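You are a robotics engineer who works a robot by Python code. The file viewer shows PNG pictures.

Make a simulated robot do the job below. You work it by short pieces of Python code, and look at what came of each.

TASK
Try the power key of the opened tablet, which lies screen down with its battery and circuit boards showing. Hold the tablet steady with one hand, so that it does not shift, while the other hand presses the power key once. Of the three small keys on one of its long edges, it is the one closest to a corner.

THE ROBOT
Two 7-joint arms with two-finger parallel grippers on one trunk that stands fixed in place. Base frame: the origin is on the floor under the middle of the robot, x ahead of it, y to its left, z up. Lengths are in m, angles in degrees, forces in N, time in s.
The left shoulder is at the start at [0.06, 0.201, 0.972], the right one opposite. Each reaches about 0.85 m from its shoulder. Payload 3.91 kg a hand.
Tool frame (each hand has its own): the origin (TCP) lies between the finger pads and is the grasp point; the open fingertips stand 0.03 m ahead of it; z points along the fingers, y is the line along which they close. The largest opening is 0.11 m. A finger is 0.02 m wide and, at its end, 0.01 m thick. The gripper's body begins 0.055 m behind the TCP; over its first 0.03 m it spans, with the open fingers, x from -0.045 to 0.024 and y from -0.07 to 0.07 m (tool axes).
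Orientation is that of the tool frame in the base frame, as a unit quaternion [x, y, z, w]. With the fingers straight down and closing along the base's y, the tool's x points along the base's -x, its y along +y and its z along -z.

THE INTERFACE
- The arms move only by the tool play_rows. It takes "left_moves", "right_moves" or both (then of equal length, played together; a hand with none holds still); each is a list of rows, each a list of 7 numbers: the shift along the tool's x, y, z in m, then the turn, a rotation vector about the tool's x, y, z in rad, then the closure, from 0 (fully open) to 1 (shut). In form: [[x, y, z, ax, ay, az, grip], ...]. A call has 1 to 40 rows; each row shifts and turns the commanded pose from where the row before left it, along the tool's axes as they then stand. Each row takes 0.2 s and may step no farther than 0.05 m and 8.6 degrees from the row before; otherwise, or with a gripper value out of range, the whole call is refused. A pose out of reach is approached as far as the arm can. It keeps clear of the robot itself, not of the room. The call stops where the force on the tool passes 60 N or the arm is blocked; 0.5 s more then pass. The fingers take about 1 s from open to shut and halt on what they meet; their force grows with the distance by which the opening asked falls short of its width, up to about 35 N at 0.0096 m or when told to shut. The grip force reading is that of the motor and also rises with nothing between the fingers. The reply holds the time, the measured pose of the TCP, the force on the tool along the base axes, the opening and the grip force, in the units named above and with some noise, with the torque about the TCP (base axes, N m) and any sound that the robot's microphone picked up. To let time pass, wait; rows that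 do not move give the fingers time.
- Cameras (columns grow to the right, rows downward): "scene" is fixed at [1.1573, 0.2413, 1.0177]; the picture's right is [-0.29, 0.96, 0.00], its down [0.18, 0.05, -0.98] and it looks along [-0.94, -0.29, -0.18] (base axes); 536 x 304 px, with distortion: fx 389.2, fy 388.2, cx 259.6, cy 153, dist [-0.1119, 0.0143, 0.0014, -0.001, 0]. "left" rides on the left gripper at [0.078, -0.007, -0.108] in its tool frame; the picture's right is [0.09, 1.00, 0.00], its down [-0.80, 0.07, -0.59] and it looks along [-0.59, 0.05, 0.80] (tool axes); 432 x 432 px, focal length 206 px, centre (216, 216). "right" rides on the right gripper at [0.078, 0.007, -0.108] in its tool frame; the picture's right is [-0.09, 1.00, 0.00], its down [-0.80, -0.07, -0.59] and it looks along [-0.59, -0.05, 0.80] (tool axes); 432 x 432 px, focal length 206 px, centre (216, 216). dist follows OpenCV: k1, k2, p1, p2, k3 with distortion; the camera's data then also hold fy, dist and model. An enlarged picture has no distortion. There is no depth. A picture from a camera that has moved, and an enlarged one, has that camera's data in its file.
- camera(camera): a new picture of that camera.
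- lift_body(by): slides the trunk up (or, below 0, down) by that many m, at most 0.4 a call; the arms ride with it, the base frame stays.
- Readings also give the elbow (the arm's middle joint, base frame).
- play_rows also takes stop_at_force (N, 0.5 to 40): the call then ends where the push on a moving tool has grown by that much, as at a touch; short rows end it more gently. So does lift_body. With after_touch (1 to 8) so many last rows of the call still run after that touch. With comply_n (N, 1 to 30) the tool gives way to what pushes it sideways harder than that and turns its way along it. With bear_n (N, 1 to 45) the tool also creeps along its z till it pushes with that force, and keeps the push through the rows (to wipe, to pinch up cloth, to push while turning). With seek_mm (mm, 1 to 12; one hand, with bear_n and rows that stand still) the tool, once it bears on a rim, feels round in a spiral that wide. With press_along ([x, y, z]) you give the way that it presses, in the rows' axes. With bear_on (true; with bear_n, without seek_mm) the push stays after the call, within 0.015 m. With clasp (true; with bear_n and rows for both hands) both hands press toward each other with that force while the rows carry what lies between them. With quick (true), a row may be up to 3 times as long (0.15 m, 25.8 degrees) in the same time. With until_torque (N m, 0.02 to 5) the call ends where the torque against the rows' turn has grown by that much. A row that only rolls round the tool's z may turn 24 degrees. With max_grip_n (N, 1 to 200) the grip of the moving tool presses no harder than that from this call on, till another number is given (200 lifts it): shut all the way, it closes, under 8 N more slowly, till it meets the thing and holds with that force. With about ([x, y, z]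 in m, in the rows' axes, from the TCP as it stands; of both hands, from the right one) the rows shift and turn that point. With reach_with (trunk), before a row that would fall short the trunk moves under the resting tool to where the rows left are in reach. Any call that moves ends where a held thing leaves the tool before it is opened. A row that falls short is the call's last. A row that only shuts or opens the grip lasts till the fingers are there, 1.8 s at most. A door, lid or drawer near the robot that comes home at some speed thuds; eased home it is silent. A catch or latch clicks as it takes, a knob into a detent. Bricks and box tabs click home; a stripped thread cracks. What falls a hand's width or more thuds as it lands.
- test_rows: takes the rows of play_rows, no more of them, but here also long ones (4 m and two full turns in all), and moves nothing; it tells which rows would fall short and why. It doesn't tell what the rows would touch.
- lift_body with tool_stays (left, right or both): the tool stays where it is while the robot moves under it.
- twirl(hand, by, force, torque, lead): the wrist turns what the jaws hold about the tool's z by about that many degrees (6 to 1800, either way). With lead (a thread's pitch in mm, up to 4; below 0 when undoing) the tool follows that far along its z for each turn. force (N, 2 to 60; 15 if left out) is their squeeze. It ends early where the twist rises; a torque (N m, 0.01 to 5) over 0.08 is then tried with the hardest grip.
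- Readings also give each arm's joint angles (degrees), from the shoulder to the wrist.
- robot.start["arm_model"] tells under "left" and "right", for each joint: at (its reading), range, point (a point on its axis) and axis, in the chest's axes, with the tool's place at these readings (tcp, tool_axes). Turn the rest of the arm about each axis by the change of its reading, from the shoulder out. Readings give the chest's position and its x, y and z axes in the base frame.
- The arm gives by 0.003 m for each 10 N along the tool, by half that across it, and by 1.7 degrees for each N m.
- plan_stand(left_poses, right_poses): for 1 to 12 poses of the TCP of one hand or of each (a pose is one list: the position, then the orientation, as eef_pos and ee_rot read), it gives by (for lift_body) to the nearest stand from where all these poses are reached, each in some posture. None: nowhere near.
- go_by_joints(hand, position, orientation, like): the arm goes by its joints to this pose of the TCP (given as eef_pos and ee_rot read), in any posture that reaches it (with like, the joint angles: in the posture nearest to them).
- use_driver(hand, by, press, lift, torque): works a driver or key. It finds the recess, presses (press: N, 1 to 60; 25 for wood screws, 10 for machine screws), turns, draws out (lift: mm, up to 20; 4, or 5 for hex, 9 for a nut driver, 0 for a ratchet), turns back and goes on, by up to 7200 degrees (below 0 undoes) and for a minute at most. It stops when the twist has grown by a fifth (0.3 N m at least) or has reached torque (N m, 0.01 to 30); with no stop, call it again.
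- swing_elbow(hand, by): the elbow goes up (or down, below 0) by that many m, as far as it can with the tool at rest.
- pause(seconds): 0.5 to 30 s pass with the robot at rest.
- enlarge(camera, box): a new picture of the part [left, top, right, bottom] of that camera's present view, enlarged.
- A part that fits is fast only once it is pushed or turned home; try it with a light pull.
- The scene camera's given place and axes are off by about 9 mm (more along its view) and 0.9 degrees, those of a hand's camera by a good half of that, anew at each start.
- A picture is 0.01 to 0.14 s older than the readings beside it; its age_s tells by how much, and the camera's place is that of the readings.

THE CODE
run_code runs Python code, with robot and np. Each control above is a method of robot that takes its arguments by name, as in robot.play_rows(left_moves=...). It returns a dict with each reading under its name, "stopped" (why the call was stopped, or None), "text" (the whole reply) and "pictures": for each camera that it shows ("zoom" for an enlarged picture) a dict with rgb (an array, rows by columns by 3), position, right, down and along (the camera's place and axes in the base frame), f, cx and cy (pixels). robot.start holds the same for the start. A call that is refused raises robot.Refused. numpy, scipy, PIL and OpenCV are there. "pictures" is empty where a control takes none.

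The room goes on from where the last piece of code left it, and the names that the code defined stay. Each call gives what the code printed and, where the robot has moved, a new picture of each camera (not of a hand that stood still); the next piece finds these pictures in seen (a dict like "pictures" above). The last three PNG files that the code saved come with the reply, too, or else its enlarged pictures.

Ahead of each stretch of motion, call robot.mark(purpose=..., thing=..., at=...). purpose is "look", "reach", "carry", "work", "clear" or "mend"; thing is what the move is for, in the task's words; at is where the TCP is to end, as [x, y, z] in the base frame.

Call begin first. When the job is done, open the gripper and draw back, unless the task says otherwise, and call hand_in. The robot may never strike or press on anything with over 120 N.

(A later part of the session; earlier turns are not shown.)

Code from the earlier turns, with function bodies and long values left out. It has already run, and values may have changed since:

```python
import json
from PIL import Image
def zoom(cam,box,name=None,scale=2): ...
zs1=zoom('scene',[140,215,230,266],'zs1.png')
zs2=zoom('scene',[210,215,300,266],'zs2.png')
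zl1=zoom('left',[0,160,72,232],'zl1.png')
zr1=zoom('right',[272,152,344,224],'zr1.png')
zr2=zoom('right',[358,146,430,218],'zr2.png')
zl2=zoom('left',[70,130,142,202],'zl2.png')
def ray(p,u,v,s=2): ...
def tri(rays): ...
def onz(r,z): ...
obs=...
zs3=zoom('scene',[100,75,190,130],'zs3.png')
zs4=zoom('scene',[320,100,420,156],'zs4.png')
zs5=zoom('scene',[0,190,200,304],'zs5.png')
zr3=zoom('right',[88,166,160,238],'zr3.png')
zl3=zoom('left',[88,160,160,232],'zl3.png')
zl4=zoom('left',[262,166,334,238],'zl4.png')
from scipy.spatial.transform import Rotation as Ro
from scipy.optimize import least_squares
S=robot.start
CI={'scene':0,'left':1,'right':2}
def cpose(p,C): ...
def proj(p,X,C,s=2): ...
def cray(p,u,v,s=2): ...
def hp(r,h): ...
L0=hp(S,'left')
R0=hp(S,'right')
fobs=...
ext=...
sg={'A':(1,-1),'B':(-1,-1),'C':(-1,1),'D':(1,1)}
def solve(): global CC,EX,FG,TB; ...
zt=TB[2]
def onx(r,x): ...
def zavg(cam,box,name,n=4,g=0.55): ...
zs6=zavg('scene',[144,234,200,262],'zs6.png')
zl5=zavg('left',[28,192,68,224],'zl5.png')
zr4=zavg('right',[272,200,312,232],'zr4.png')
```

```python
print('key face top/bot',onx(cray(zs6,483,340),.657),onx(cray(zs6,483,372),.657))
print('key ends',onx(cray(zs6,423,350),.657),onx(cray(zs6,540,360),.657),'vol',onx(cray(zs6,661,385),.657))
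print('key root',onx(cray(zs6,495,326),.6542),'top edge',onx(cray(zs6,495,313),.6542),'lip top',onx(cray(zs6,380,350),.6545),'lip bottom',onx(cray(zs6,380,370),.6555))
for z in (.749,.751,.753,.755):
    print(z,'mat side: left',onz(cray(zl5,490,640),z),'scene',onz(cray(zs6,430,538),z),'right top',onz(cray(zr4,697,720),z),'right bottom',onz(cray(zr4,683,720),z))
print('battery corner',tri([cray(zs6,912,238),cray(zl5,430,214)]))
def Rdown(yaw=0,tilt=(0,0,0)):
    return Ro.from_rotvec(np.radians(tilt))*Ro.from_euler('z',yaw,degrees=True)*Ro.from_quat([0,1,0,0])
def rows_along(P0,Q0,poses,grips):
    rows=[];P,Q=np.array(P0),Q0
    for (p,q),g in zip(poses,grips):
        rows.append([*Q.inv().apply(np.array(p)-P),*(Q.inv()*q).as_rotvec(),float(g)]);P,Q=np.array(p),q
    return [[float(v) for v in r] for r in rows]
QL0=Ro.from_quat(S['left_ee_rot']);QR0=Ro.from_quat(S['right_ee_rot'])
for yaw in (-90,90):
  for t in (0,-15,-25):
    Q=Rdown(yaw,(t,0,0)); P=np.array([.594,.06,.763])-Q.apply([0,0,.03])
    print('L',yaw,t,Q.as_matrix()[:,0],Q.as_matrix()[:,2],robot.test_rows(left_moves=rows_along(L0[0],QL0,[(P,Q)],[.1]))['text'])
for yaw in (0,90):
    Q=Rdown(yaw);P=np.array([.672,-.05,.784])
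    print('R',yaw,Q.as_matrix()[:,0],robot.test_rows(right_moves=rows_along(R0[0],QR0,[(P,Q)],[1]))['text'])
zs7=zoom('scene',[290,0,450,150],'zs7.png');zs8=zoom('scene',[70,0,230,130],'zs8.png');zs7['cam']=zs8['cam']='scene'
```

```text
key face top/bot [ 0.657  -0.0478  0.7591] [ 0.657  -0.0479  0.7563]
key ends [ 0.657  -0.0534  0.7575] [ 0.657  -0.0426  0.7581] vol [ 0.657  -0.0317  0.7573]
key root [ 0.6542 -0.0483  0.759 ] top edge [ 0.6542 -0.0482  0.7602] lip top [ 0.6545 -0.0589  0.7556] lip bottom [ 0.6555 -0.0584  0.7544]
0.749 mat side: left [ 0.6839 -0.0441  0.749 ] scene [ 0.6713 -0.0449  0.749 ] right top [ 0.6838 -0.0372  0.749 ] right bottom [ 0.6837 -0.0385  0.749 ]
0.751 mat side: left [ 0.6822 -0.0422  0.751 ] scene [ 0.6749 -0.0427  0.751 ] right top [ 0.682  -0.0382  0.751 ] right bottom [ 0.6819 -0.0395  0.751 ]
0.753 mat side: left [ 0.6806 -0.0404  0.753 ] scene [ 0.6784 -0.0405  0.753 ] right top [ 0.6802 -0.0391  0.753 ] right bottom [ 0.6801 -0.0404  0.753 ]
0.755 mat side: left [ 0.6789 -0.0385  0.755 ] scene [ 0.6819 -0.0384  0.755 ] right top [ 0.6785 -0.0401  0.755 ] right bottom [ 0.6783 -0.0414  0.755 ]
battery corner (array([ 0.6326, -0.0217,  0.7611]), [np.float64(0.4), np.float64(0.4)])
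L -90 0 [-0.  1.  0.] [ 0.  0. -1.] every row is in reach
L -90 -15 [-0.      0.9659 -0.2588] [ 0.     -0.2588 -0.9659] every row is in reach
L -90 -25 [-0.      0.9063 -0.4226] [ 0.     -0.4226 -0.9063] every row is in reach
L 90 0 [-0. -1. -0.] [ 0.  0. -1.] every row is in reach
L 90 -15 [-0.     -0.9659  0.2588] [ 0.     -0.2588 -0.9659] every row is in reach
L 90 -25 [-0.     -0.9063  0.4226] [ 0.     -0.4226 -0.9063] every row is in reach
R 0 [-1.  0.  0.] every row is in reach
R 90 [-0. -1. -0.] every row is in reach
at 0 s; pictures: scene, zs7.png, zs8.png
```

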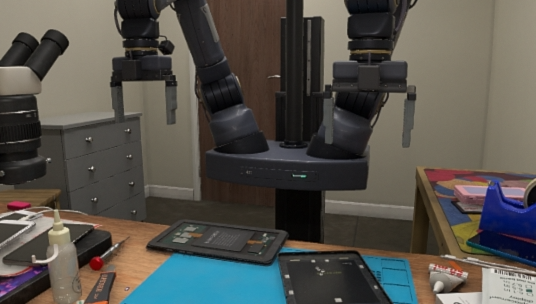

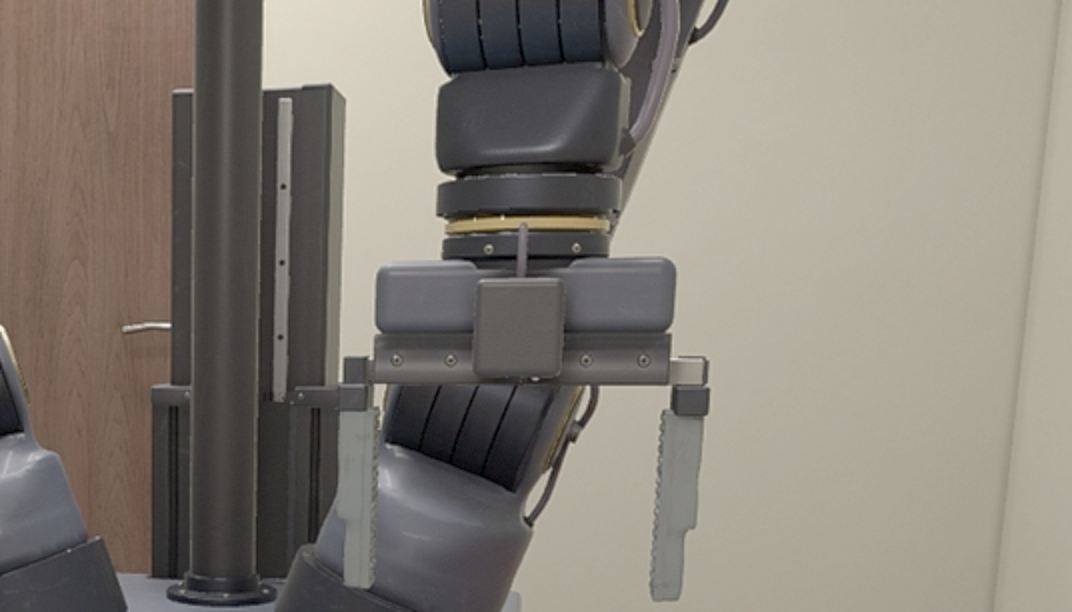

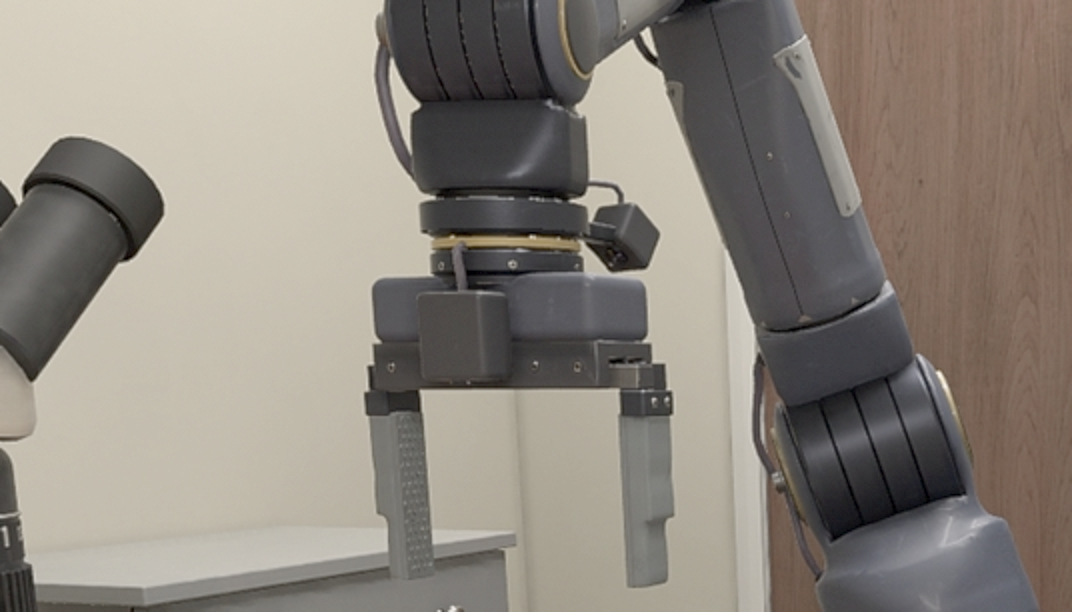

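```python
from scipy.spatial.transform import Slerp
ss=lambda t:(lambda t:t*t*(3-2*t))(np.clip(t,0,1))
def curve(P0,Q0,P1,Q1,g0,g1,n,up=.07):
    P0=np.array(P0);P1=np.array(P1);M=P1+[0,0,up];sl=Slerp([0,1],Ro.concatenate([Q0,Q1]))
    ts=ss(np.arange(1,n+1)/n)
    poses=[((1-t)**2*P0+2*t*(1-t)*M+t*t*P1,sl(t)) for t in ts]
    return rows_along(P0,Q0,poses,[g0+(g1-g0)*min(1,(i+1)/(3 if abs(g1-g0)<.2 else 8)) for i in range(n)])
QL=Rdown(-90,(0,.5,0));PL=np.array([.5945,.056,.806])
QR=Rdown(0);PR=np.array([.677,-.051,.808])
lm=curve(L0[0],QL0,PL,QL,0,.11,18);rm=curve(R0[0],QR0,PR,QR,0,1,18)
t=robot.test_rows(left_moves=lm,right_moves=rm);print(t['text'])
if 'every row is in reach' in t['text']:
    robot.mark(purpose='reach',thing='tablet (left hand to its frame, right hand toward its power key)',at=PL.tolist())
    r=robot.play_rows(left_moves=lm,right_moves=rm);print(r['text'])
```

```text
every row is in reach
time: 4.7
left_eef_pos: [0.5941, 0.0561, 0.8055]
left_ee_rot: [0.707, 0.707, -0.003, -0.006]
left_ft_force: [-0.8, -1.1, 0.4]
left_moment: [0.01, -0.01, -0.01]
left_width: 0.0978
left_gripper_force: 0.0
left_joint angles: [-8.2, 62.1, 15.3, 63.0, -35.9, 67.3, -56.1]
left_elbow: [0.3549, 0.2177, 1.1347]
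right_eef_pos: [0.6761, -0.0533, 0.8088]
right_ee_rot: [-0.001, 1.0, 0.001, 0.0]
right_ft_force: [-0.5, -0.2, -0.5]
right_moment: [-0.03, -0.02, 0.0]
right_width: 0.0004
right_gripper_force: 27.3
right_joint angles: [-16.9, 78.3, -12.6, 26.5, -7.2, 80.2, 15.3]
right_elbow: [0.3758, -0.1358, 1.0698]
left joints allow a turn about the tool's z of: [120.0, -270.0]
right joints allow a turn about the tool's z of: [160.0, -190.0]
trunk travel left (down, up): [-0.416, 0.174]
chest position: [0.0023, 0.0004, 0.9716]
chest axes: [[1.0, 0.0, -0.003], [0.0, 1.0, -0.0001], [0.003, 0.0001, 1.0]]
at 5 s; pictures: scene, right, left
```

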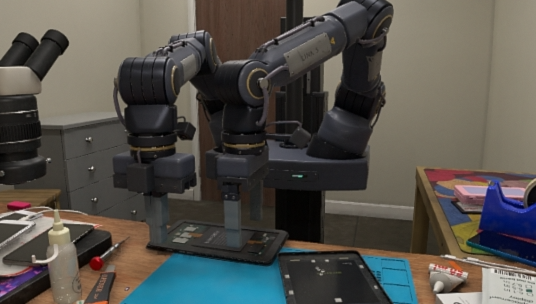

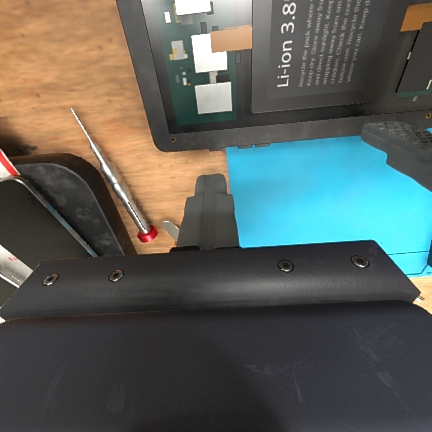

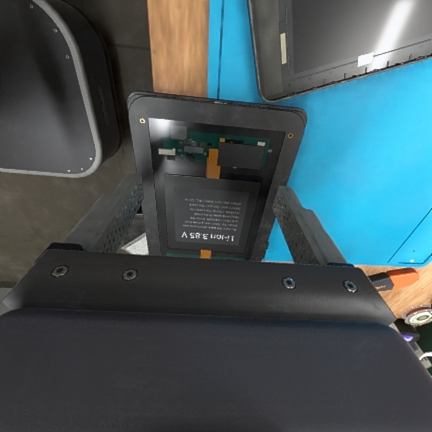

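```python
r_h=r
zr5=zavg('right',[150,90,270,210],'zr5.png',g=.7)
zl6=zavg('left',[120,80,312,272],'zl6.png',g=.7)
zs9=zavg('scene',[140,205,250,268],'zs9.png',g=.7)
def hole(k): return TB[:3]+Ro.from_rotvec([0,0,TB[3]]).apply([sg[k][0]*TB[4],sg[k][1]*TB[5],0])
print('pred A',proj(zr5,hole('A'),CC)[0],[ (k,proj(zr5,EX[k],CC)[0]) for k in ('e1','e2')])
print('pred C,D',proj(zl6,hole('C'),CC)[0],proj(zl6,hole('D'),CC)[0])
c=robot.camera(camera='scene');print(c.keys())
print(zr5['position'],zl6['position'])
```

```text
pred A [149.7255 339.0581] [('e1', array([568.5155, 125.4361])), ('e2', array([326.7574, 152.9231]))]
pred C,D [109.6725 195.4072] [774.1726 261.4471]
dict_keys(['stopped', 'text', 'taken', 'pictures'])
[ 0.5993 -0.0468  0.9198] [0.5889 0.134  0.9134]
at 5 s; pictures: zr5.png, zl6.png, zs9.png
```

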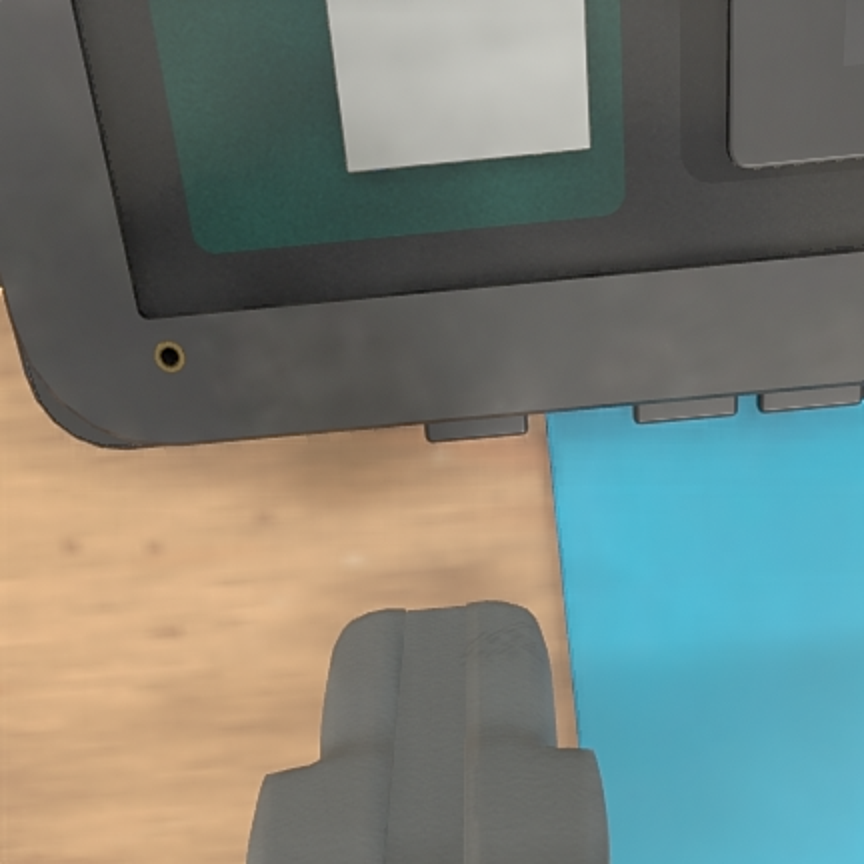

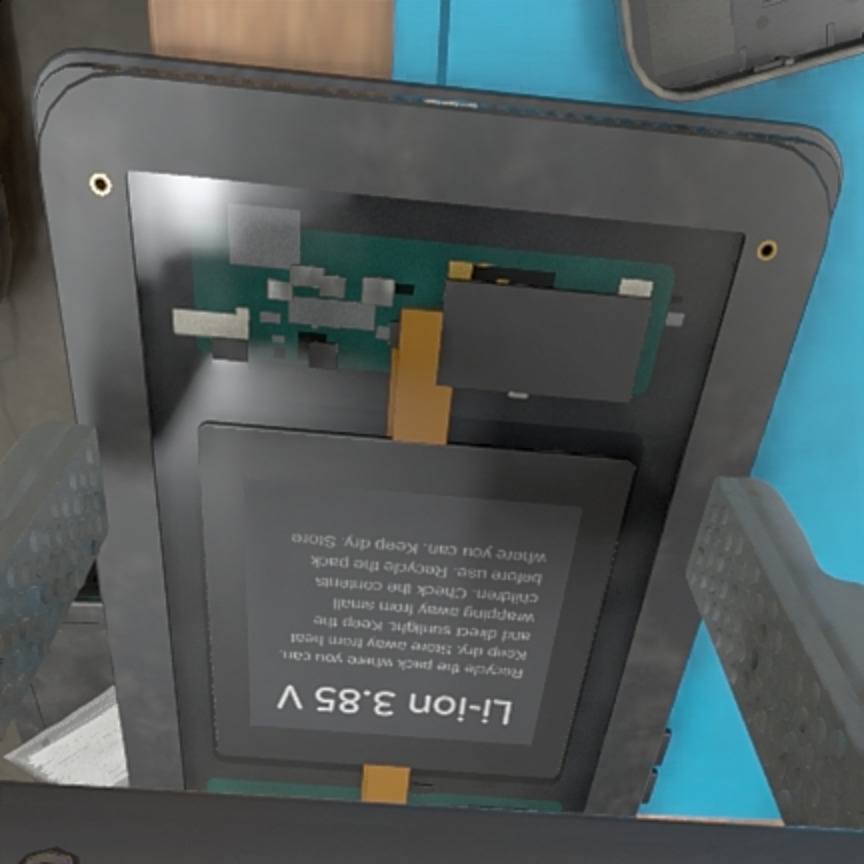

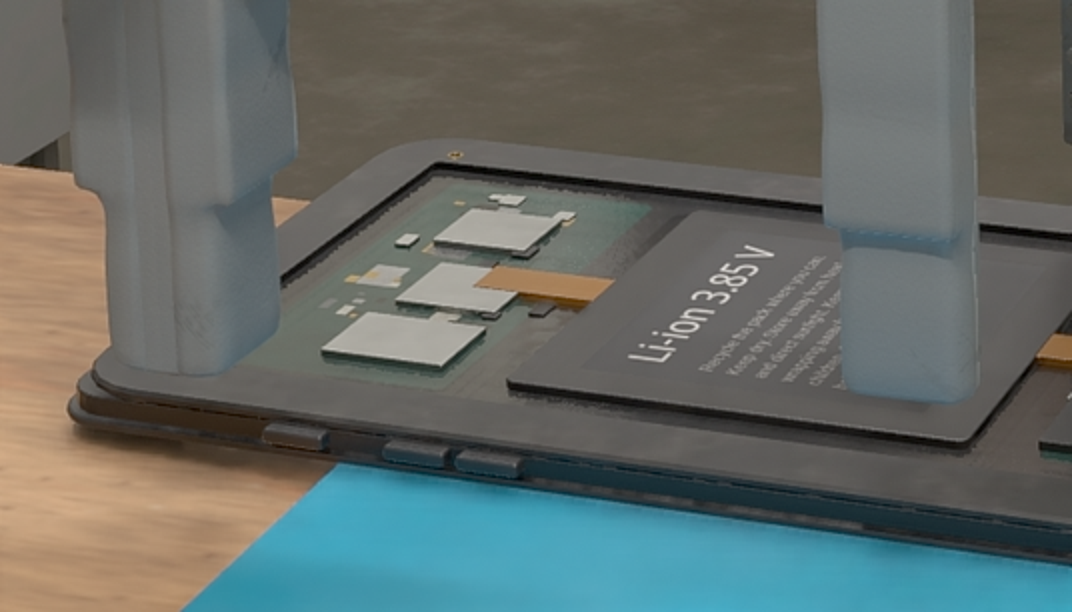

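```python
for h in ('right','left'):
    print(h,'reply',r_h['pictures'].get(h,{}).get('position'),'seen',seen[h]['position'],seen[h]['along'])
    for i in range(3):
        p=robot.camera(camera=h)['pictures'][h];print(p['position'],p['along'],p['right'])
    for rr,p in ((S,S['pictures'][h]),(r_h,p)):
        P,R,w=hp(rr,h);print('  cam in tool',R.T@(p['position']-P),R.T@p['along'],R.T@p['right'])
def fk(r,h):
    m=S['arm_model'][h];P=np.array(m['tcp']);A=np.array(m['tool_axes']).T
    for i in range(6,-1,-1):
        ax=np.array(m['axis'][i]);Rr=Ro.from_rotvec(ax/np.linalg.norm(ax)*np.radians(r[h+'_joint angles'][i]-m['at'][i])).as_matrix()
        P=Rr@(P-m['point'][i])+m['point'][i];A=Rr@A
    Cx=np.array(r['chest axes']).T
    return Cx@P+r['chest position'],Ro.from_matrix(Cx@A).as_quat()
for rr in (S,r_h):
    for h in ('left','right'): print(h,fk(rr,h),rr[h+'_eef_pos'])
print('A',onz(cray(zr5,170,356),zt),hole('A'));print('C',onz(cray(zl6,100,184),zt),hole('C'));print('D',onz(cray(zl6,767,250),zt),hole('D'))
print('e',onz(cray(zr5,590,148),.7609),onz(cray(zr5,348,172),.7609))
```

```text
right reply None seen [ 0.5993 -0.0468  0.9198] [ 0.5896 -0.0518 -0.8061]
[ 0.5993 -0.0468  0.9198] [ 0.5896 -0.0518 -0.8061] [0.0887 0.996  0.0008]
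[ 0.5993 -0.0468  0.9198] [ 0.5896 -0.0518 -0.8061] [0.0887 0.996  0.0008]
[ 0.5993 -0.0468  0.9198] [ 0.5896 -0.0518 -0.8061] [0.0887 0.996  0.0008]
  cam in tool [ 0.0783  0.0045 -0.1073] [-0.5929 -0.0539  0.8034] [-0.0906  0.9959 -0.0001]
  cam in tool [ 0.0768  0.0069 -0.111 ] [-0.5895 -0.0546  0.806 ] [-0.0907  0.9958  0.0012]
left reply None seen [0.5889 0.134  0.9134] [ 0.0433 -0.5894 -0.8066]
[0.5889 0.134  0.9134] [ 0.0433 -0.5894 -0.8066] [ 0.9962  0.0866 -0.0098]
[0.5889 0.134  0.9134] [ 0.0433 -0.5894 -0.8066] [ 0.9962  0.0866 -0.0098]
[0.5889 0.134  0.9134] [ 0.0433 -0.5894 -0.8066] [ 0.9962  0.0866 -0.0098]
  cam in tool [ 0.0774 -0.0043 -0.1069] [-0.5922  0.0532  0.804 ] [ 0.0883  0.9961 -0.0009]
  cam in tool [ 0.0784 -0.0066 -0.1075] [-0.5928  0.0535  0.8035] [ 0.0866  0.9962 -0.0025]
left (array([0.5089, 0.2331, 0.943 ]), array([0.0009, 1.    , 0.0002, 0.0007])) [0.511, 0.2336, 0.9423]
right (array([ 0.473 , -0.1994,  0.9608]), array([ 0.    ,  1.    , -0.0002,  0.0004])) [0.475, -0.1971, 0.9602]
left (array([0.5915, 0.0563, 0.8063]), array([ 0.7074,  0.7068, -0.0023, -0.0049])) [0.5941, 0.0561, 0.8055]
right (array([ 0.6745, -0.0528,  0.8118]), array([0.0001, 1.    , 0.0007, 0.0016])) [0.6761, -0.0533, 0.8088]
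A [ 0.6471 -0.0764  0.7613] [ 0.6453 -0.0781  0.7613]
C [0.5421 0.0987 0.7613] [0.5434 0.0972 0.7613]
D [0.6439 0.0986 0.7613] [0.6455 0.0971 0.7613]
e [ 0.632  -0.0331  0.7609] [ 0.632  -0.0561  0.7609]
at 5 s; pictures: none, as the robot has not moved
```

```python
HP={'L0':L0,'R0':R0,'L1':hp(r_h,'left'),'R1':hp(r_h,'right')}
for p in (zl1,zl2,zl3,zl4,zl5): p['hp']='L0'
for p in (zr1,zr2,zr3,zr4): p['hp']='R0'
zr5['hp']='R1';zl6['hp']='L1'
MT={}
for h,k in (('left','L0'),('right','R0')):
    p=S['pictures'][h];P,R,w=HP[k];MT[h]=(R.T@(p['position']-P),R.T@np.stack([p['right'],p['down'],p['along']],1))
DH={k:np.zeros(6) for k in HP}
def hpose(k):
    P,R,w=HP[k];d=DH.get(k,np.zeros(6));return P+d[:3],Ro.from_rotvec(d[3:]).as_matrix()@R,w
def cpose(p,C):
    c=C[CI[p['cam']]]
    if p['cam']=='scene': o=np.array(p['position']);R=np.stack([p['right'],p['down'],p['along']],1)
    else:
        P,Rh,w=hpose(p['hp']);o=P+Rh@MT[p['cam']][0];R=Rh@MT[p['cam']][1]
    return o+R@c[:3], R@Ro.from_rotvec(c[3:]).as_matrix()
fobs=[('L0' if f[0] is L0 else 'R0',)+f[1:] if not isinstance(f[0],str) else f for f in fobs]
fobs+=[('R1',-1,0,zs9,152,371,.0004),('R1',1,0,zr5,436,608,.0004),('L1',1,1,zl6,718,477,.0005),('L1',-1,1,zl6,686,576,.0005),('L1',1,-1,zl6,95,427,.0005)]
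obs['A'].append((zr5,170,356));obs['C'].append((zl6,100,184));obs['D'].append((zl6,767,250))
ext['e1'].append((zr5,590,148));ext['e2'].append((zr5,348,172));ext['w'].append((zl6,173,309));ext['g1'].append((zl6,228,203));ext['g2'].append((zl6,300,210))
ext['k1']=[(zs6,424,335),(zl5,152,432),(zr5,428,441)];ext['k2']=[(zs6,541,346),(zl5,297,442),(zr5,527,432)]
ext['i1']=[(zs6,242,191),(zl1,156,478),(zr4,313,467),(zr5,141,319)]
def solve():
    global CC,TB,FG,EX
    names=list(ext);hk=list(HP)
    def res(x):
        C=x[:18].reshape(3,6);t=x[18:24];f=x[24:27];D=x[27:27+6*len(hk)].reshape(-1,6);E=x[27+6*len(hk):].reshape(-1,3)
        r=[]
        for k,d in zip(hk,D): DH[k]=d;r+=list(d[:3]/.0008)+list(d[3:]/.002)
        r+=list(C[0,:3]/[.005,.005,.008])+list(C[0,3:]/.009)
        for i in (1,2): r+=list(C[i,:3]/.004)+list(C[i,3:]/.006)
        r+=list((f-[.01,.0005,.03])/[.0007,.0007,.0005])
        cache={}
        def add(p,X,u,v,s):
            key=(p['cam'],p.get('hp'))
            if key not in cache: cache[key]=cpose(p,C)
            o,R=cache[key];q=R.T@(X-o)
            r.extend([(q[0]-(u/2-p['cx'])/p['f']*q[2])/s,(q[1]-(v/2-p['cy'])/p['f']*q[2])/s])
        Rz=Ro.from_rotvec([0,0,t[3]])
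        for k,o in obs.items():
            X=t[:3]+Rz.apply([sg[k][0]*t[4],sg[k][1]*t[5],0])
            for p,u,v in o: add(p,X,u,v,.0002)
        for k,X in zip(names,E):
            for p,u,v in ext[k]: add(p,X,u,v,.0003)
        for k,sx,sy,p,u,v,s in fobs:
            P,R,w=hpose(k);add(p,P+R@np.array([sx*f[0],sy*(w/2+f[1]),f[2]]),u,v,s)
        return np.array(r)
    x0=np.r_[CC.ravel(),TB,FG,np.zeros(6*len(hk)),np.concatenate([tri([cray(*o) for o in ext[k]])[0] for k in names])]
    s=least_squares(res,x0,x_scale=.001)
    x=s.x;res(x);CC=x[:18].reshape(3,6);TB=x[18:24];FG=x[24:27];EX=dict(zip(names,x[27+6*len(hk):].reshape(-1,3)))
    sd=np.sqrt(np.diag(np.linalg.inv(s.jac.T@s.jac)))
    print('cost',s.cost,len(s.fun),'max',np.abs(s.fun).max());print(CC);print('tablet',TB,'sd',sd[18:24]);print('finger',FG);print(EX);print(DH)
    return s
s=solve()
for k in ('L1','R1'):
    P,R,w=hpose(k);print(k,P,'tips',P+R@[0,w/2+.005,.03],P+R@[0,-w/2-.005,.03])
```

```text
cost 22.46142766824479 171 max 3.0977424232848936
[[ 0.0089 -0.0005  0.0089 -0.005  -0.0001  0.0035]
 [ 0.0008 -0.0018  0.0019 -0.0033  0.0044 -0.0004]
 [ 0.0061  0.0023  0.0062 -0.0014 -0.0025  0.001 ]]
tablet [ 0.5947  0.0097  0.7602 -0.0015  0.0512  0.0878] sd [0.0005 0.0004 0.0007 0.0018 0.0001 0.0002]
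finger [0.0098 0.0007 0.0299]
{'e1': array([ 0.6305, -0.0351,  0.7598]), 'e2': array([ 0.6306, -0.0579,  0.7598]), 'e3': array([ 0.6143, -0.0353,  0.7598]), 'e4': array([ 0.6146, -0.0579,  0.7597]), 'w': array([0.5526, 0.079 , 0.7584]), 'g1': array([0.5621, 0.0963, 0.7583]), 'g2': array([0.5732, 0.0963, 0.7584]), 'k1': array([ 0.6575, -0.0534,  0.7578]), 'k2': array([ 0.6574, -0.0426,  0.758 ]), 'i1': array([ 0.6419, -0.0799,  0.7601])}
{'L0': array([ 0.0002,  0.0007, -0.0004,  0.0004, -0.0004,  0.0007]), 'R0': array([ 0.0002, -0.0005, -0.0006, -0.0004, -0.0001, -0.0004]), 'L1': array([-0.0003, -0.0003,  0.0002, -0.    , -0.0001, -0.0005]), 'R1': array([ 0.0001, -0.    ,  0.0009,  0.0006, -0.    , -0.0007])}
L1 [0.5938 0.0558 0.8057] tips [0.6473 0.0559 0.775 ] [0.5395 0.0559 0.7764]
R1 [ 0.6762 -0.0533  0.8097] tips [ 0.6762 -0.048   0.7797] [ 0.6763 -0.0584  0.7797]
at 5 s; pictures: none, as the robot has not moved
```

```python
def line(Q,d,n,g,smooth=True):
    ts=np.arange(n+1)/n
    if smooth: ts=ss(ts)
    v=Q.inv().apply(d)
    return [[*map(float,v*k),0,0,0,g] for k in np.diff(ts)]
robot.mark(purpose='reach',thing='tablet',at=[.5948,.056,.792])
r=robot.play_rows(left_moves=line(QL,[.0005,0,-.013],5,.11),stop_at_force=3)
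print(r['stopped'],r['left_eef_pos'],r['left_ft_force'],r['right_eef_pos'])
robot.mark(purpose='work',thing='tablet (hold it steady)',at=[.5948,.056,.791])
r=robot.play_rows(left_moves=[[0,0,0,0,0,0,.11]]*7,bear_n=18,bear_on=True);print(r['text'])
r_b=r
```

```text
None [0.5944, 0.057, 0.7923] [-0.3, -0.1, 0.1] [0.6763, -0.0532, 0.8084]
time: 7.7
left_eef_pos: [0.5951, 0.0561, 0.7893]
left_ee_rot: [0.707, 0.707, 0.0, -0.001]
left_ft_force: [-4.6, 0.5, 16.5]
left_mean force: [-4.05, 1.21, 14.99]
left_still pressing with: 18
left_moment: [0.12, -0.23, -0.02]
left_width: 0.0975
left_gripper_force: 0.1
left_joint angles: [-7.8, 63.3, 14.8, 63.6, -36.4, 64.8, -55.7]
left_elbow: [0.358, 0.2131, 1.1285]
right_eef_pos: [0.6757, -0.0534, 0.8084]
right_ee_rot: [-0.001, 1.0, 0.001, 0.0]
right_ft_force: [0.5, 0.5, -0.5]
right_mean force: [-0.16, -0.3, -0.07]
right_moment: [-0.04, 0.03, -0.05]
right_width: 0.0004
right_gripper_force: 27.4
right_joint angles: [-16.7, 78.8, -12.5, 25.9, -7.2, 80.5, 15.2]
right_elbow: [0.3754, -0.1338, 1.0633]
left joints allow a turn about the tool's z of: [120.0, -270.0]
trunk travel left (down, up): [-0.416, 0.174]
chest position: [0.0016, -0.0009, 0.9707]
chest axes: [[1.0, 0.0, -0.0016], [0.0, 1.0, -0.0001], [0.0016, 0.0001, 1.0]]
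at 8 s; pictures: scene, left
```

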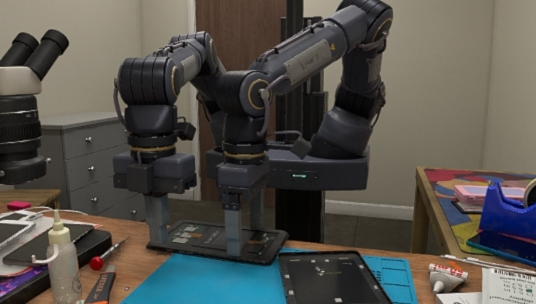

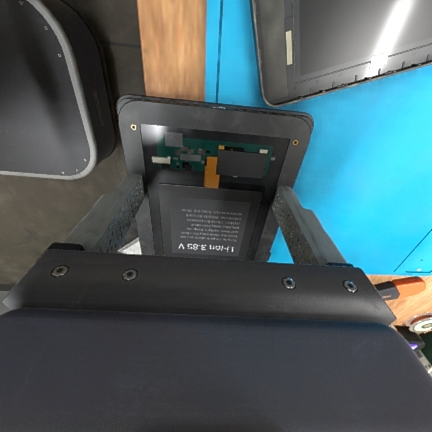

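```python
import cv2
zs10=zavg('scene',[140,205,250,268],'zs10.png',g=.7)
zr6=zavg('right',[150,90,270,210],'zr6.png',g=.7)
zl7=zavg('left',[120,80,312,272],'zl7.png',g=.7)
def track(a,b,u,v,w=14,sr=25):
    A=cv2.cvtColor(a['rgb'],cv2.COLOR_RGB2GRAY);B=cv2.cvtColor(b['rgb'],cv2.COLOR_RGB2GRAY)
    A=cv2.resize(A,None,fx=2,fy=2,interpolation=cv2.INTER_CUBIC);B=cv2.resize(B,None,fx=2,fy=2,interpolation=cv2.INTER_CUBIC)
    m=cv2.matchTemplate(B[v-w-sr:v+w+sr,u-w-sr:u+w+sr],A[v-w:v+w,u-w:u+w],cv2.TM_CCOEFF_NORMED)
    _,q,_,l=cv2.minMaxLoc(m);return l[0]-sr,l[1]-sr,round(q,2)
print('shift px',[track(zs9,zs10,*uv) for uv in ((455,155),(443,364),(296,436),(965,440))],'right finger',track(zs9,zs10,285,165,25),'mm/px',.62/2/zs9['f']*1000)
```

```text
shift px [(25, 4, 0.96), (0, 1, 0.99), (-7, 0, 0.98), (-12, 25, 0.49)] right finger (1, 1, 0.94) mm/px 0.16970493239174467
at 8 s; pictures: zs10.png, zr6.png, zl7.png
```

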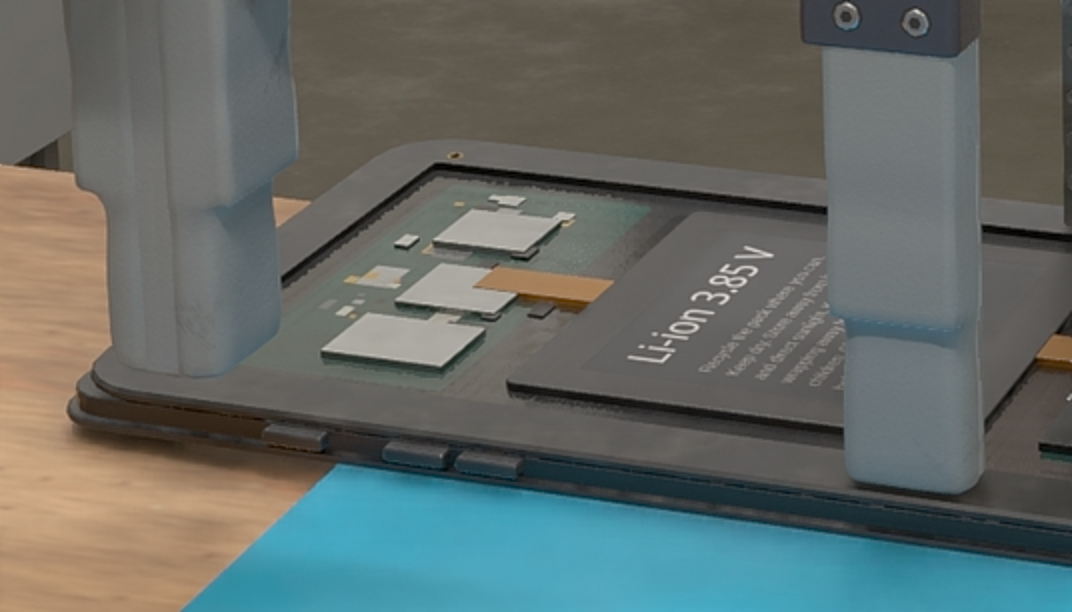

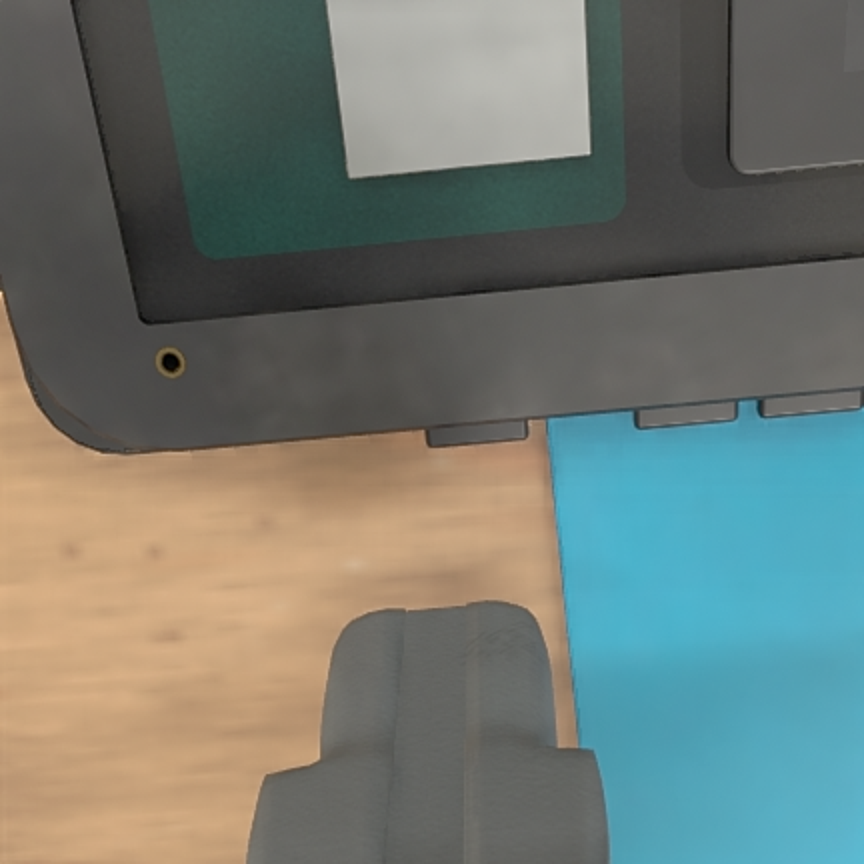

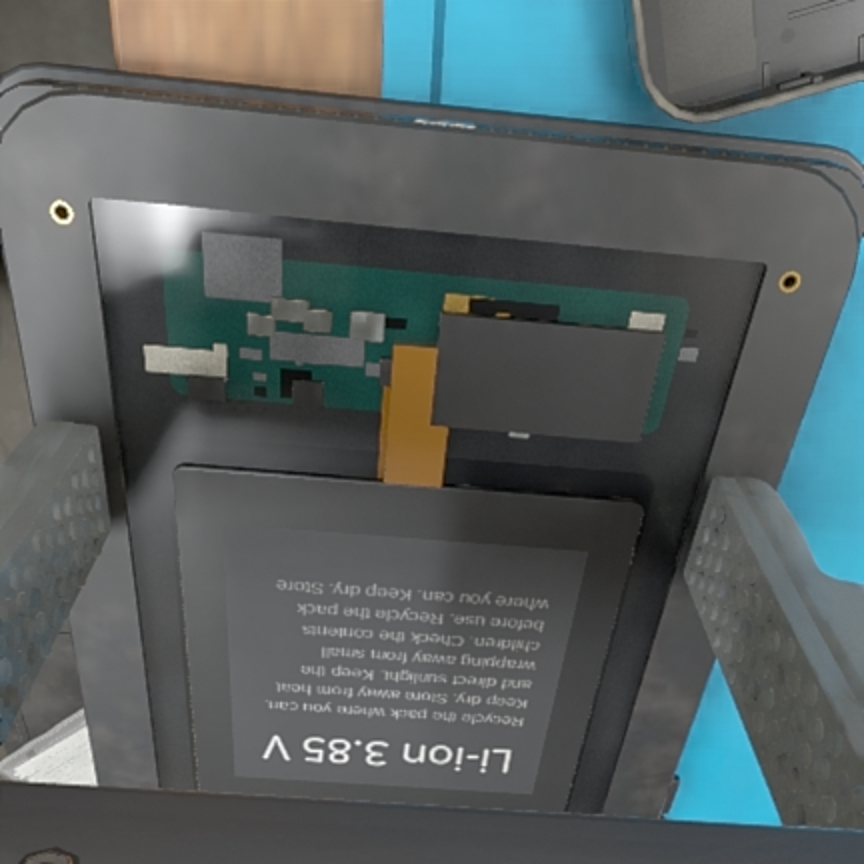

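```python
robot.mark(purpose='reach',thing='power key',at=[.671,-.0505,.7835])
r=robot.play_rows(right_moves=line(QR,[-.0047,.003,-.0255],7,1),stop_at_force=3);print(r['text'])
r_p=r
zs11=zavg('scene',[140,215,230,266],'zs11.png',g=.6)
zr7=zavg('right',[150,110,270,230],'zr7.png',g=.7)
```

```text
time: 10.2
left_eef_pos: [0.5953, 0.056, 0.7893]
left_ee_rot: [0.706, 0.708, 0.0, -0.001]
left_ft_force: [-5.1, 1.1, 18.2]
left_still pressing with: 18
left_moment: [0.1, -0.14, -0.02]
left_width: 0.0976
left_gripper_force: 0.1
left_joint angles: [-7.8, 63.3, 14.8, 63.5, -36.4, 64.8, -55.8]
left_elbow: [0.358, 0.2131, 1.1285]
right_eef_pos: [0.6728, -0.0495, 0.7836]
right_ee_rot: [-0.001, 1.0, 0.001, 0.0]
right_ft_force: [-1.1, -0.5, 0.4]
right_moment: [0.0, -0.03, -0.03]
right_width: 0.0004
right_gripper_force: 27.4
right_joint angles: [-16.7, 79.5, -12.6, 29.2, -7.3, 76.5, 15.8]
right_elbow: [0.376, -0.1333, 1.0601]
right joints allow a turn about the tool's z of: [160.0, -190.0]
trunk travel left (down, up): [-0.416, 0.174]
chest position: [0.0015, -0.0009, 0.9708]
chest axes: [[1.0, 0.0, -0.0015], [0.0, 1.0, -0.0001], [0.0015, 0.0001, 1.0]]
at 10 s; pictures: scene, right, zs11.png, zr7.png
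```

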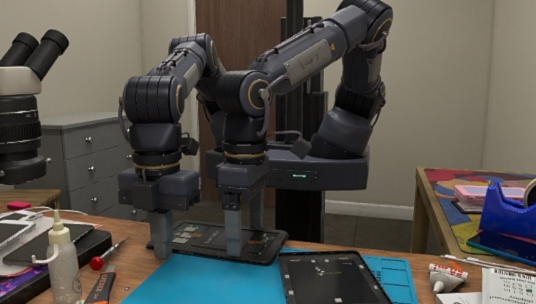

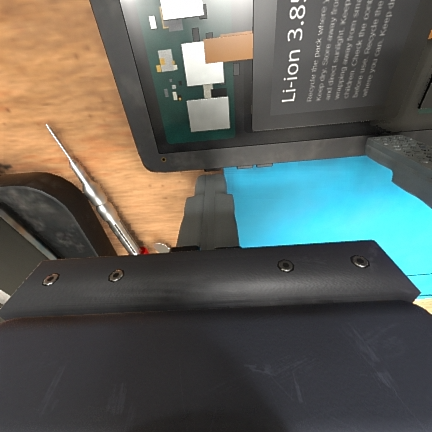

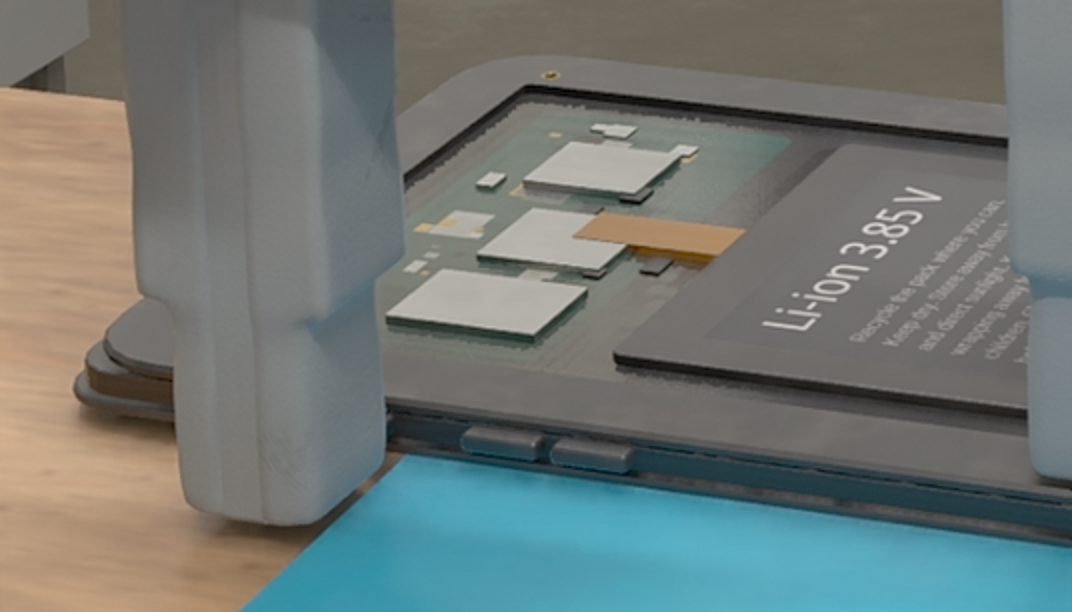

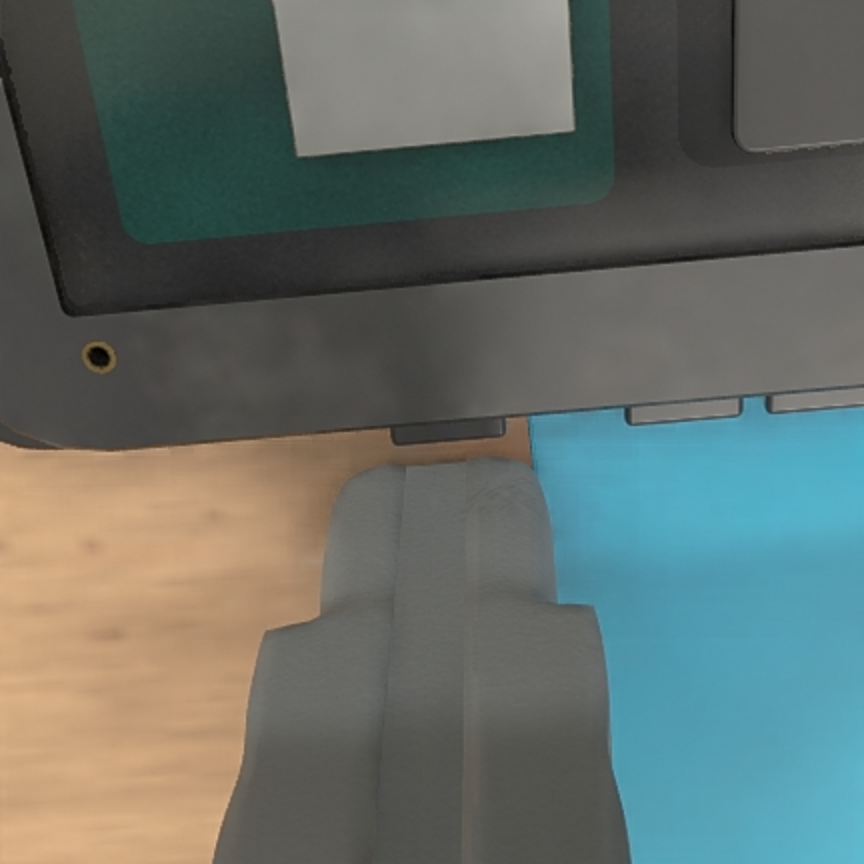

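```python
tip=onx(cray(zs11,236,519),.6825);print('tip',tip,'key',EX['k1'],EX['k2'])
assert .7522<tip[2]<.7555
robot.mark(purpose='work',thing='power key',at=[.666,-.050,.7835])
rows=[[d,0,0,0,0,0,1] for d in [.0015,.0015,.001]+[.0005]*11]
r=robot.play_rows(right_moves=rows,stop_at_force=6);print(r['text'])
r_k=r
zr8=zavg('right',[150,110,270,230],'zr8.png',n=1,g=.7)
```

```text
tip [ 0.6825 -0.0502  0.7548] key [ 0.6575 -0.0534  0.7578] [ 0.6574 -0.0426  0.758 ]
time: 12.6
left_eef_pos: [0.5954, 0.056, 0.7893]
left_ee_rot: [0.706, 0.708, 0.0, -0.001]
left_ft_force: [-4.7, 0.7, 17.3]
left_still pressing with: 18
left_moment: [0.11, -0.14, -0.03]
left_width: 0.0976
left_gripper_force: 0.0
left_joint angles: [-7.8, 63.3, 14.8, 63.5, -36.4, 64.8, -55.7]
left_elbow: [0.358, 0.2131, 1.1285]
right_eef_pos: [0.6676, -0.048, 0.7836]
right_ee_rot: [0.001, 1.0, 0.002, 0.004]
right_ft_force: [1.8, 0.9, 0.2]
right_moment: [0.02, 0.0, 0.02]
right_width: 0.0004
right_gripper_force: 26.9
right_joint angles: [-17.2, 77.9, -12.7, 32.8, -7.4, 74.2, 16.3]
right_elbow: [0.3781, -0.1314, 1.0739]
right joints allow a turn about the tool's z of: [30.0, -190.0]
trunk travel left (down, up): [-0.416, 0.174]
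chest position: [0.0017, -0.0009, 0.9708]
chest axes: [[1.0, 0.0, -0.0017], [0.0, 1.0, -0.0001], [0.0017, 0.0001, 1.0]]
heard: click
stopped in row 9 (right hand): the force on the tool changed by as much as was asked; the commanded pose now lies on the row's line, as far along as the tool got
at 13 s; pictures: scene, right, zr8.png
```

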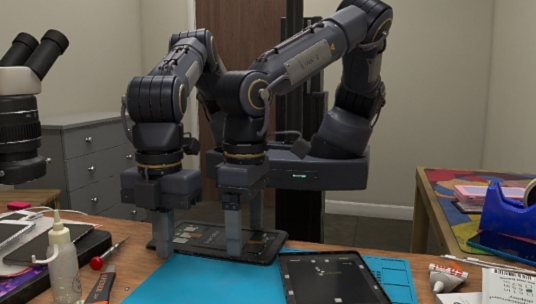

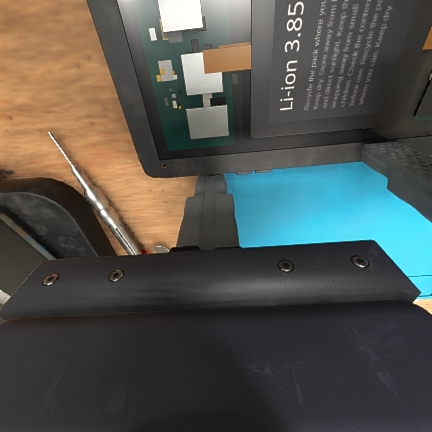

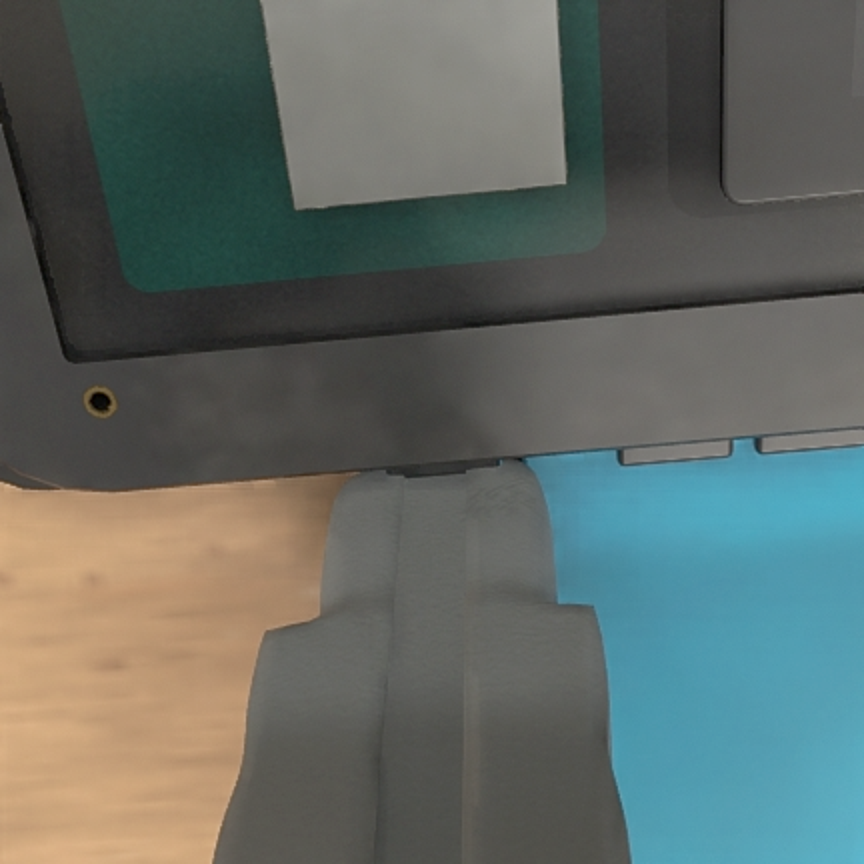

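```python
robot.mark(purpose='clear',thing='power key',at=[.677,-.050,.80])
r=robot.play_rows(right_moves=[[-.003,0,0,0,0,0,1],[-.004,0,-.001,0,0,0,1],[-.002,-.001,-.006,0,0,0,1],[0,-.001,-.009,0,0,0,1]])
print(r['text'])
if r['stopped'] is None:
    def away(P0,Q,P1,g0,n,up,start):
        P0=np.array(P0);P1=np.array(P1);M=P0+[0,0,up];ts=ss(np.arange(1,n+1)/n)
        return rows_along(P0,Q,[((1-t)**2*P0+2*t*(1-t)*M+t*t*P1,Q) for t in ts],[g0*(1-np.clip((i-start)/(4 if g0>.5 else 2),0,1)) for i in range(n)])
    lm=away(r['left_eef_pos'],QL,[.56,.13,.91],.11,12,.10,4);rm=away(r['right_eef_pos'],QR,[.61,-.11,.92],1,12,.08,4)
    t=robot.test_rows(left_moves=lm,right_moves=rm);print(t['text'])
    if 'every row is in reach' in t['text']:
        robot.mark(purpose='clear',thing='tablet',at=[.56,.13,.91])
        r=robot.play_rows(left_moves=lm,right_moves=rm);print(r['text'])
zs12=zoom('scene',[140,215,230,266],'zs12.png');zs13=zoom('scene',[210,215,300,266],'zs13.png')
print('shift px (0.13 mm each)',[track(zs1,zs12,u,v,22,12) for u,v in ((198,337),(551,74),(537,331))],[track(zs2,zs13,u,v,22,12) for u,v in ((818,201),(613,514))],'key',track(zs1,zs12,356,422,45,10))
```

```text
time: 13.8
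left_eef_pos: [0.5954, 0.056, 0.7893]
left_ee_rot: [0.706, 0.708, 0.0, -0.001]
left_ft_force: [-4.0, 0.7, 17.5]
left_still pressing with: 18
left_moment: [0.15, -0.15, -0.04]
left_width: 0.0976
left_gripper_force: 0.1
left_joint angles: [-7.8, 63.4, 14.8, 63.4, -36.4, 64.8, -55.8]
left_elbow: [0.358, 0.2131, 1.1285]
right_eef_pos: [0.6756, -0.0519, 0.7984]
right_ee_rot: [-0.001, 1.0, 0.001, 0.002]
right_ft_force: [0.3, 0.5, 0.1]
right_moment: [0.02, 0.01, 0.02]
right_width: 0.0004
right_gripper_force: 27.4
right_joint angles: [-16.7, 79.1, -12.5, 27.2, -7.3, 78.6, 15.5]
right_elbow: [0.3796, -0.1327, 1.0646]
right joints allow a turn about the tool's z of: [30.0, -190.0]
trunk travel left (down, up): [-0.416, 0.174]
chest position: [0.0015, -0.0009, 0.9708]
chest axes: [[1.0, 0.0, -0.0015], [0.0, 1.0, -0.0001], [0.0015, 0.0001, 1.0]]
every row is in reach
time: 16.8
left_eef_pos: [0.5589, 0.1309, 0.9022]
left_ee_rot: [0.706, 0.708, -0.004, -0.002]
left_ft_force: [0.6, 0.5, -0.2]
left_moment: [0.04, 0.02, -0.01]
left_width: 0.1098
left_gripper_force: 0.1
left_joint angles: [-2.9, 44.5, 16.9, 73.3, -32.3, 72.8, -61.8]
left_elbow: [0.297, 0.2727, 1.2025]
right_eef_pos: [0.611, -0.1093, 0.9204]
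right_ee_rot: [0.001, 1.0, 0.0, 0.001]
right_ft_force: [-0.1, -0.5, 0.3]
right_moment: [-0.01, 0.01, 0.01]
right_width: 0.1098
right_gripper_force: 0.0
right_joint angles: [-20.4, 52.8, -13.7, 55.0, -8.9, 77.0, 14.0]
right_elbow: [0.3102, -0.1849, 1.1965]
left joints allow a turn about the tool's z of: [120.0, -280.0]
right joints allow a turn about the tool's z of: [180.0, -200.0]
trunk travel left (down, up): [-0.416, 0.174]
chest position: [0.0014, 0.0002, 0.9714]
chest axes: [[1.0, 0.0, -0.0027], [0.0, 1.0, -0.0002], [0.0027, 0.0002, 1.0]]
shift px (0.13 mm each) [(-3, 1, 0.97), (-2, 1, 0.99), (-2, 1, 0.99)] [(-2, 1, 0.99), (-2, 2, 0.94)] key (-2, 2, 0.9)
at 17 s; pictures: scene, right, left, zs12.png, zs13.png
```

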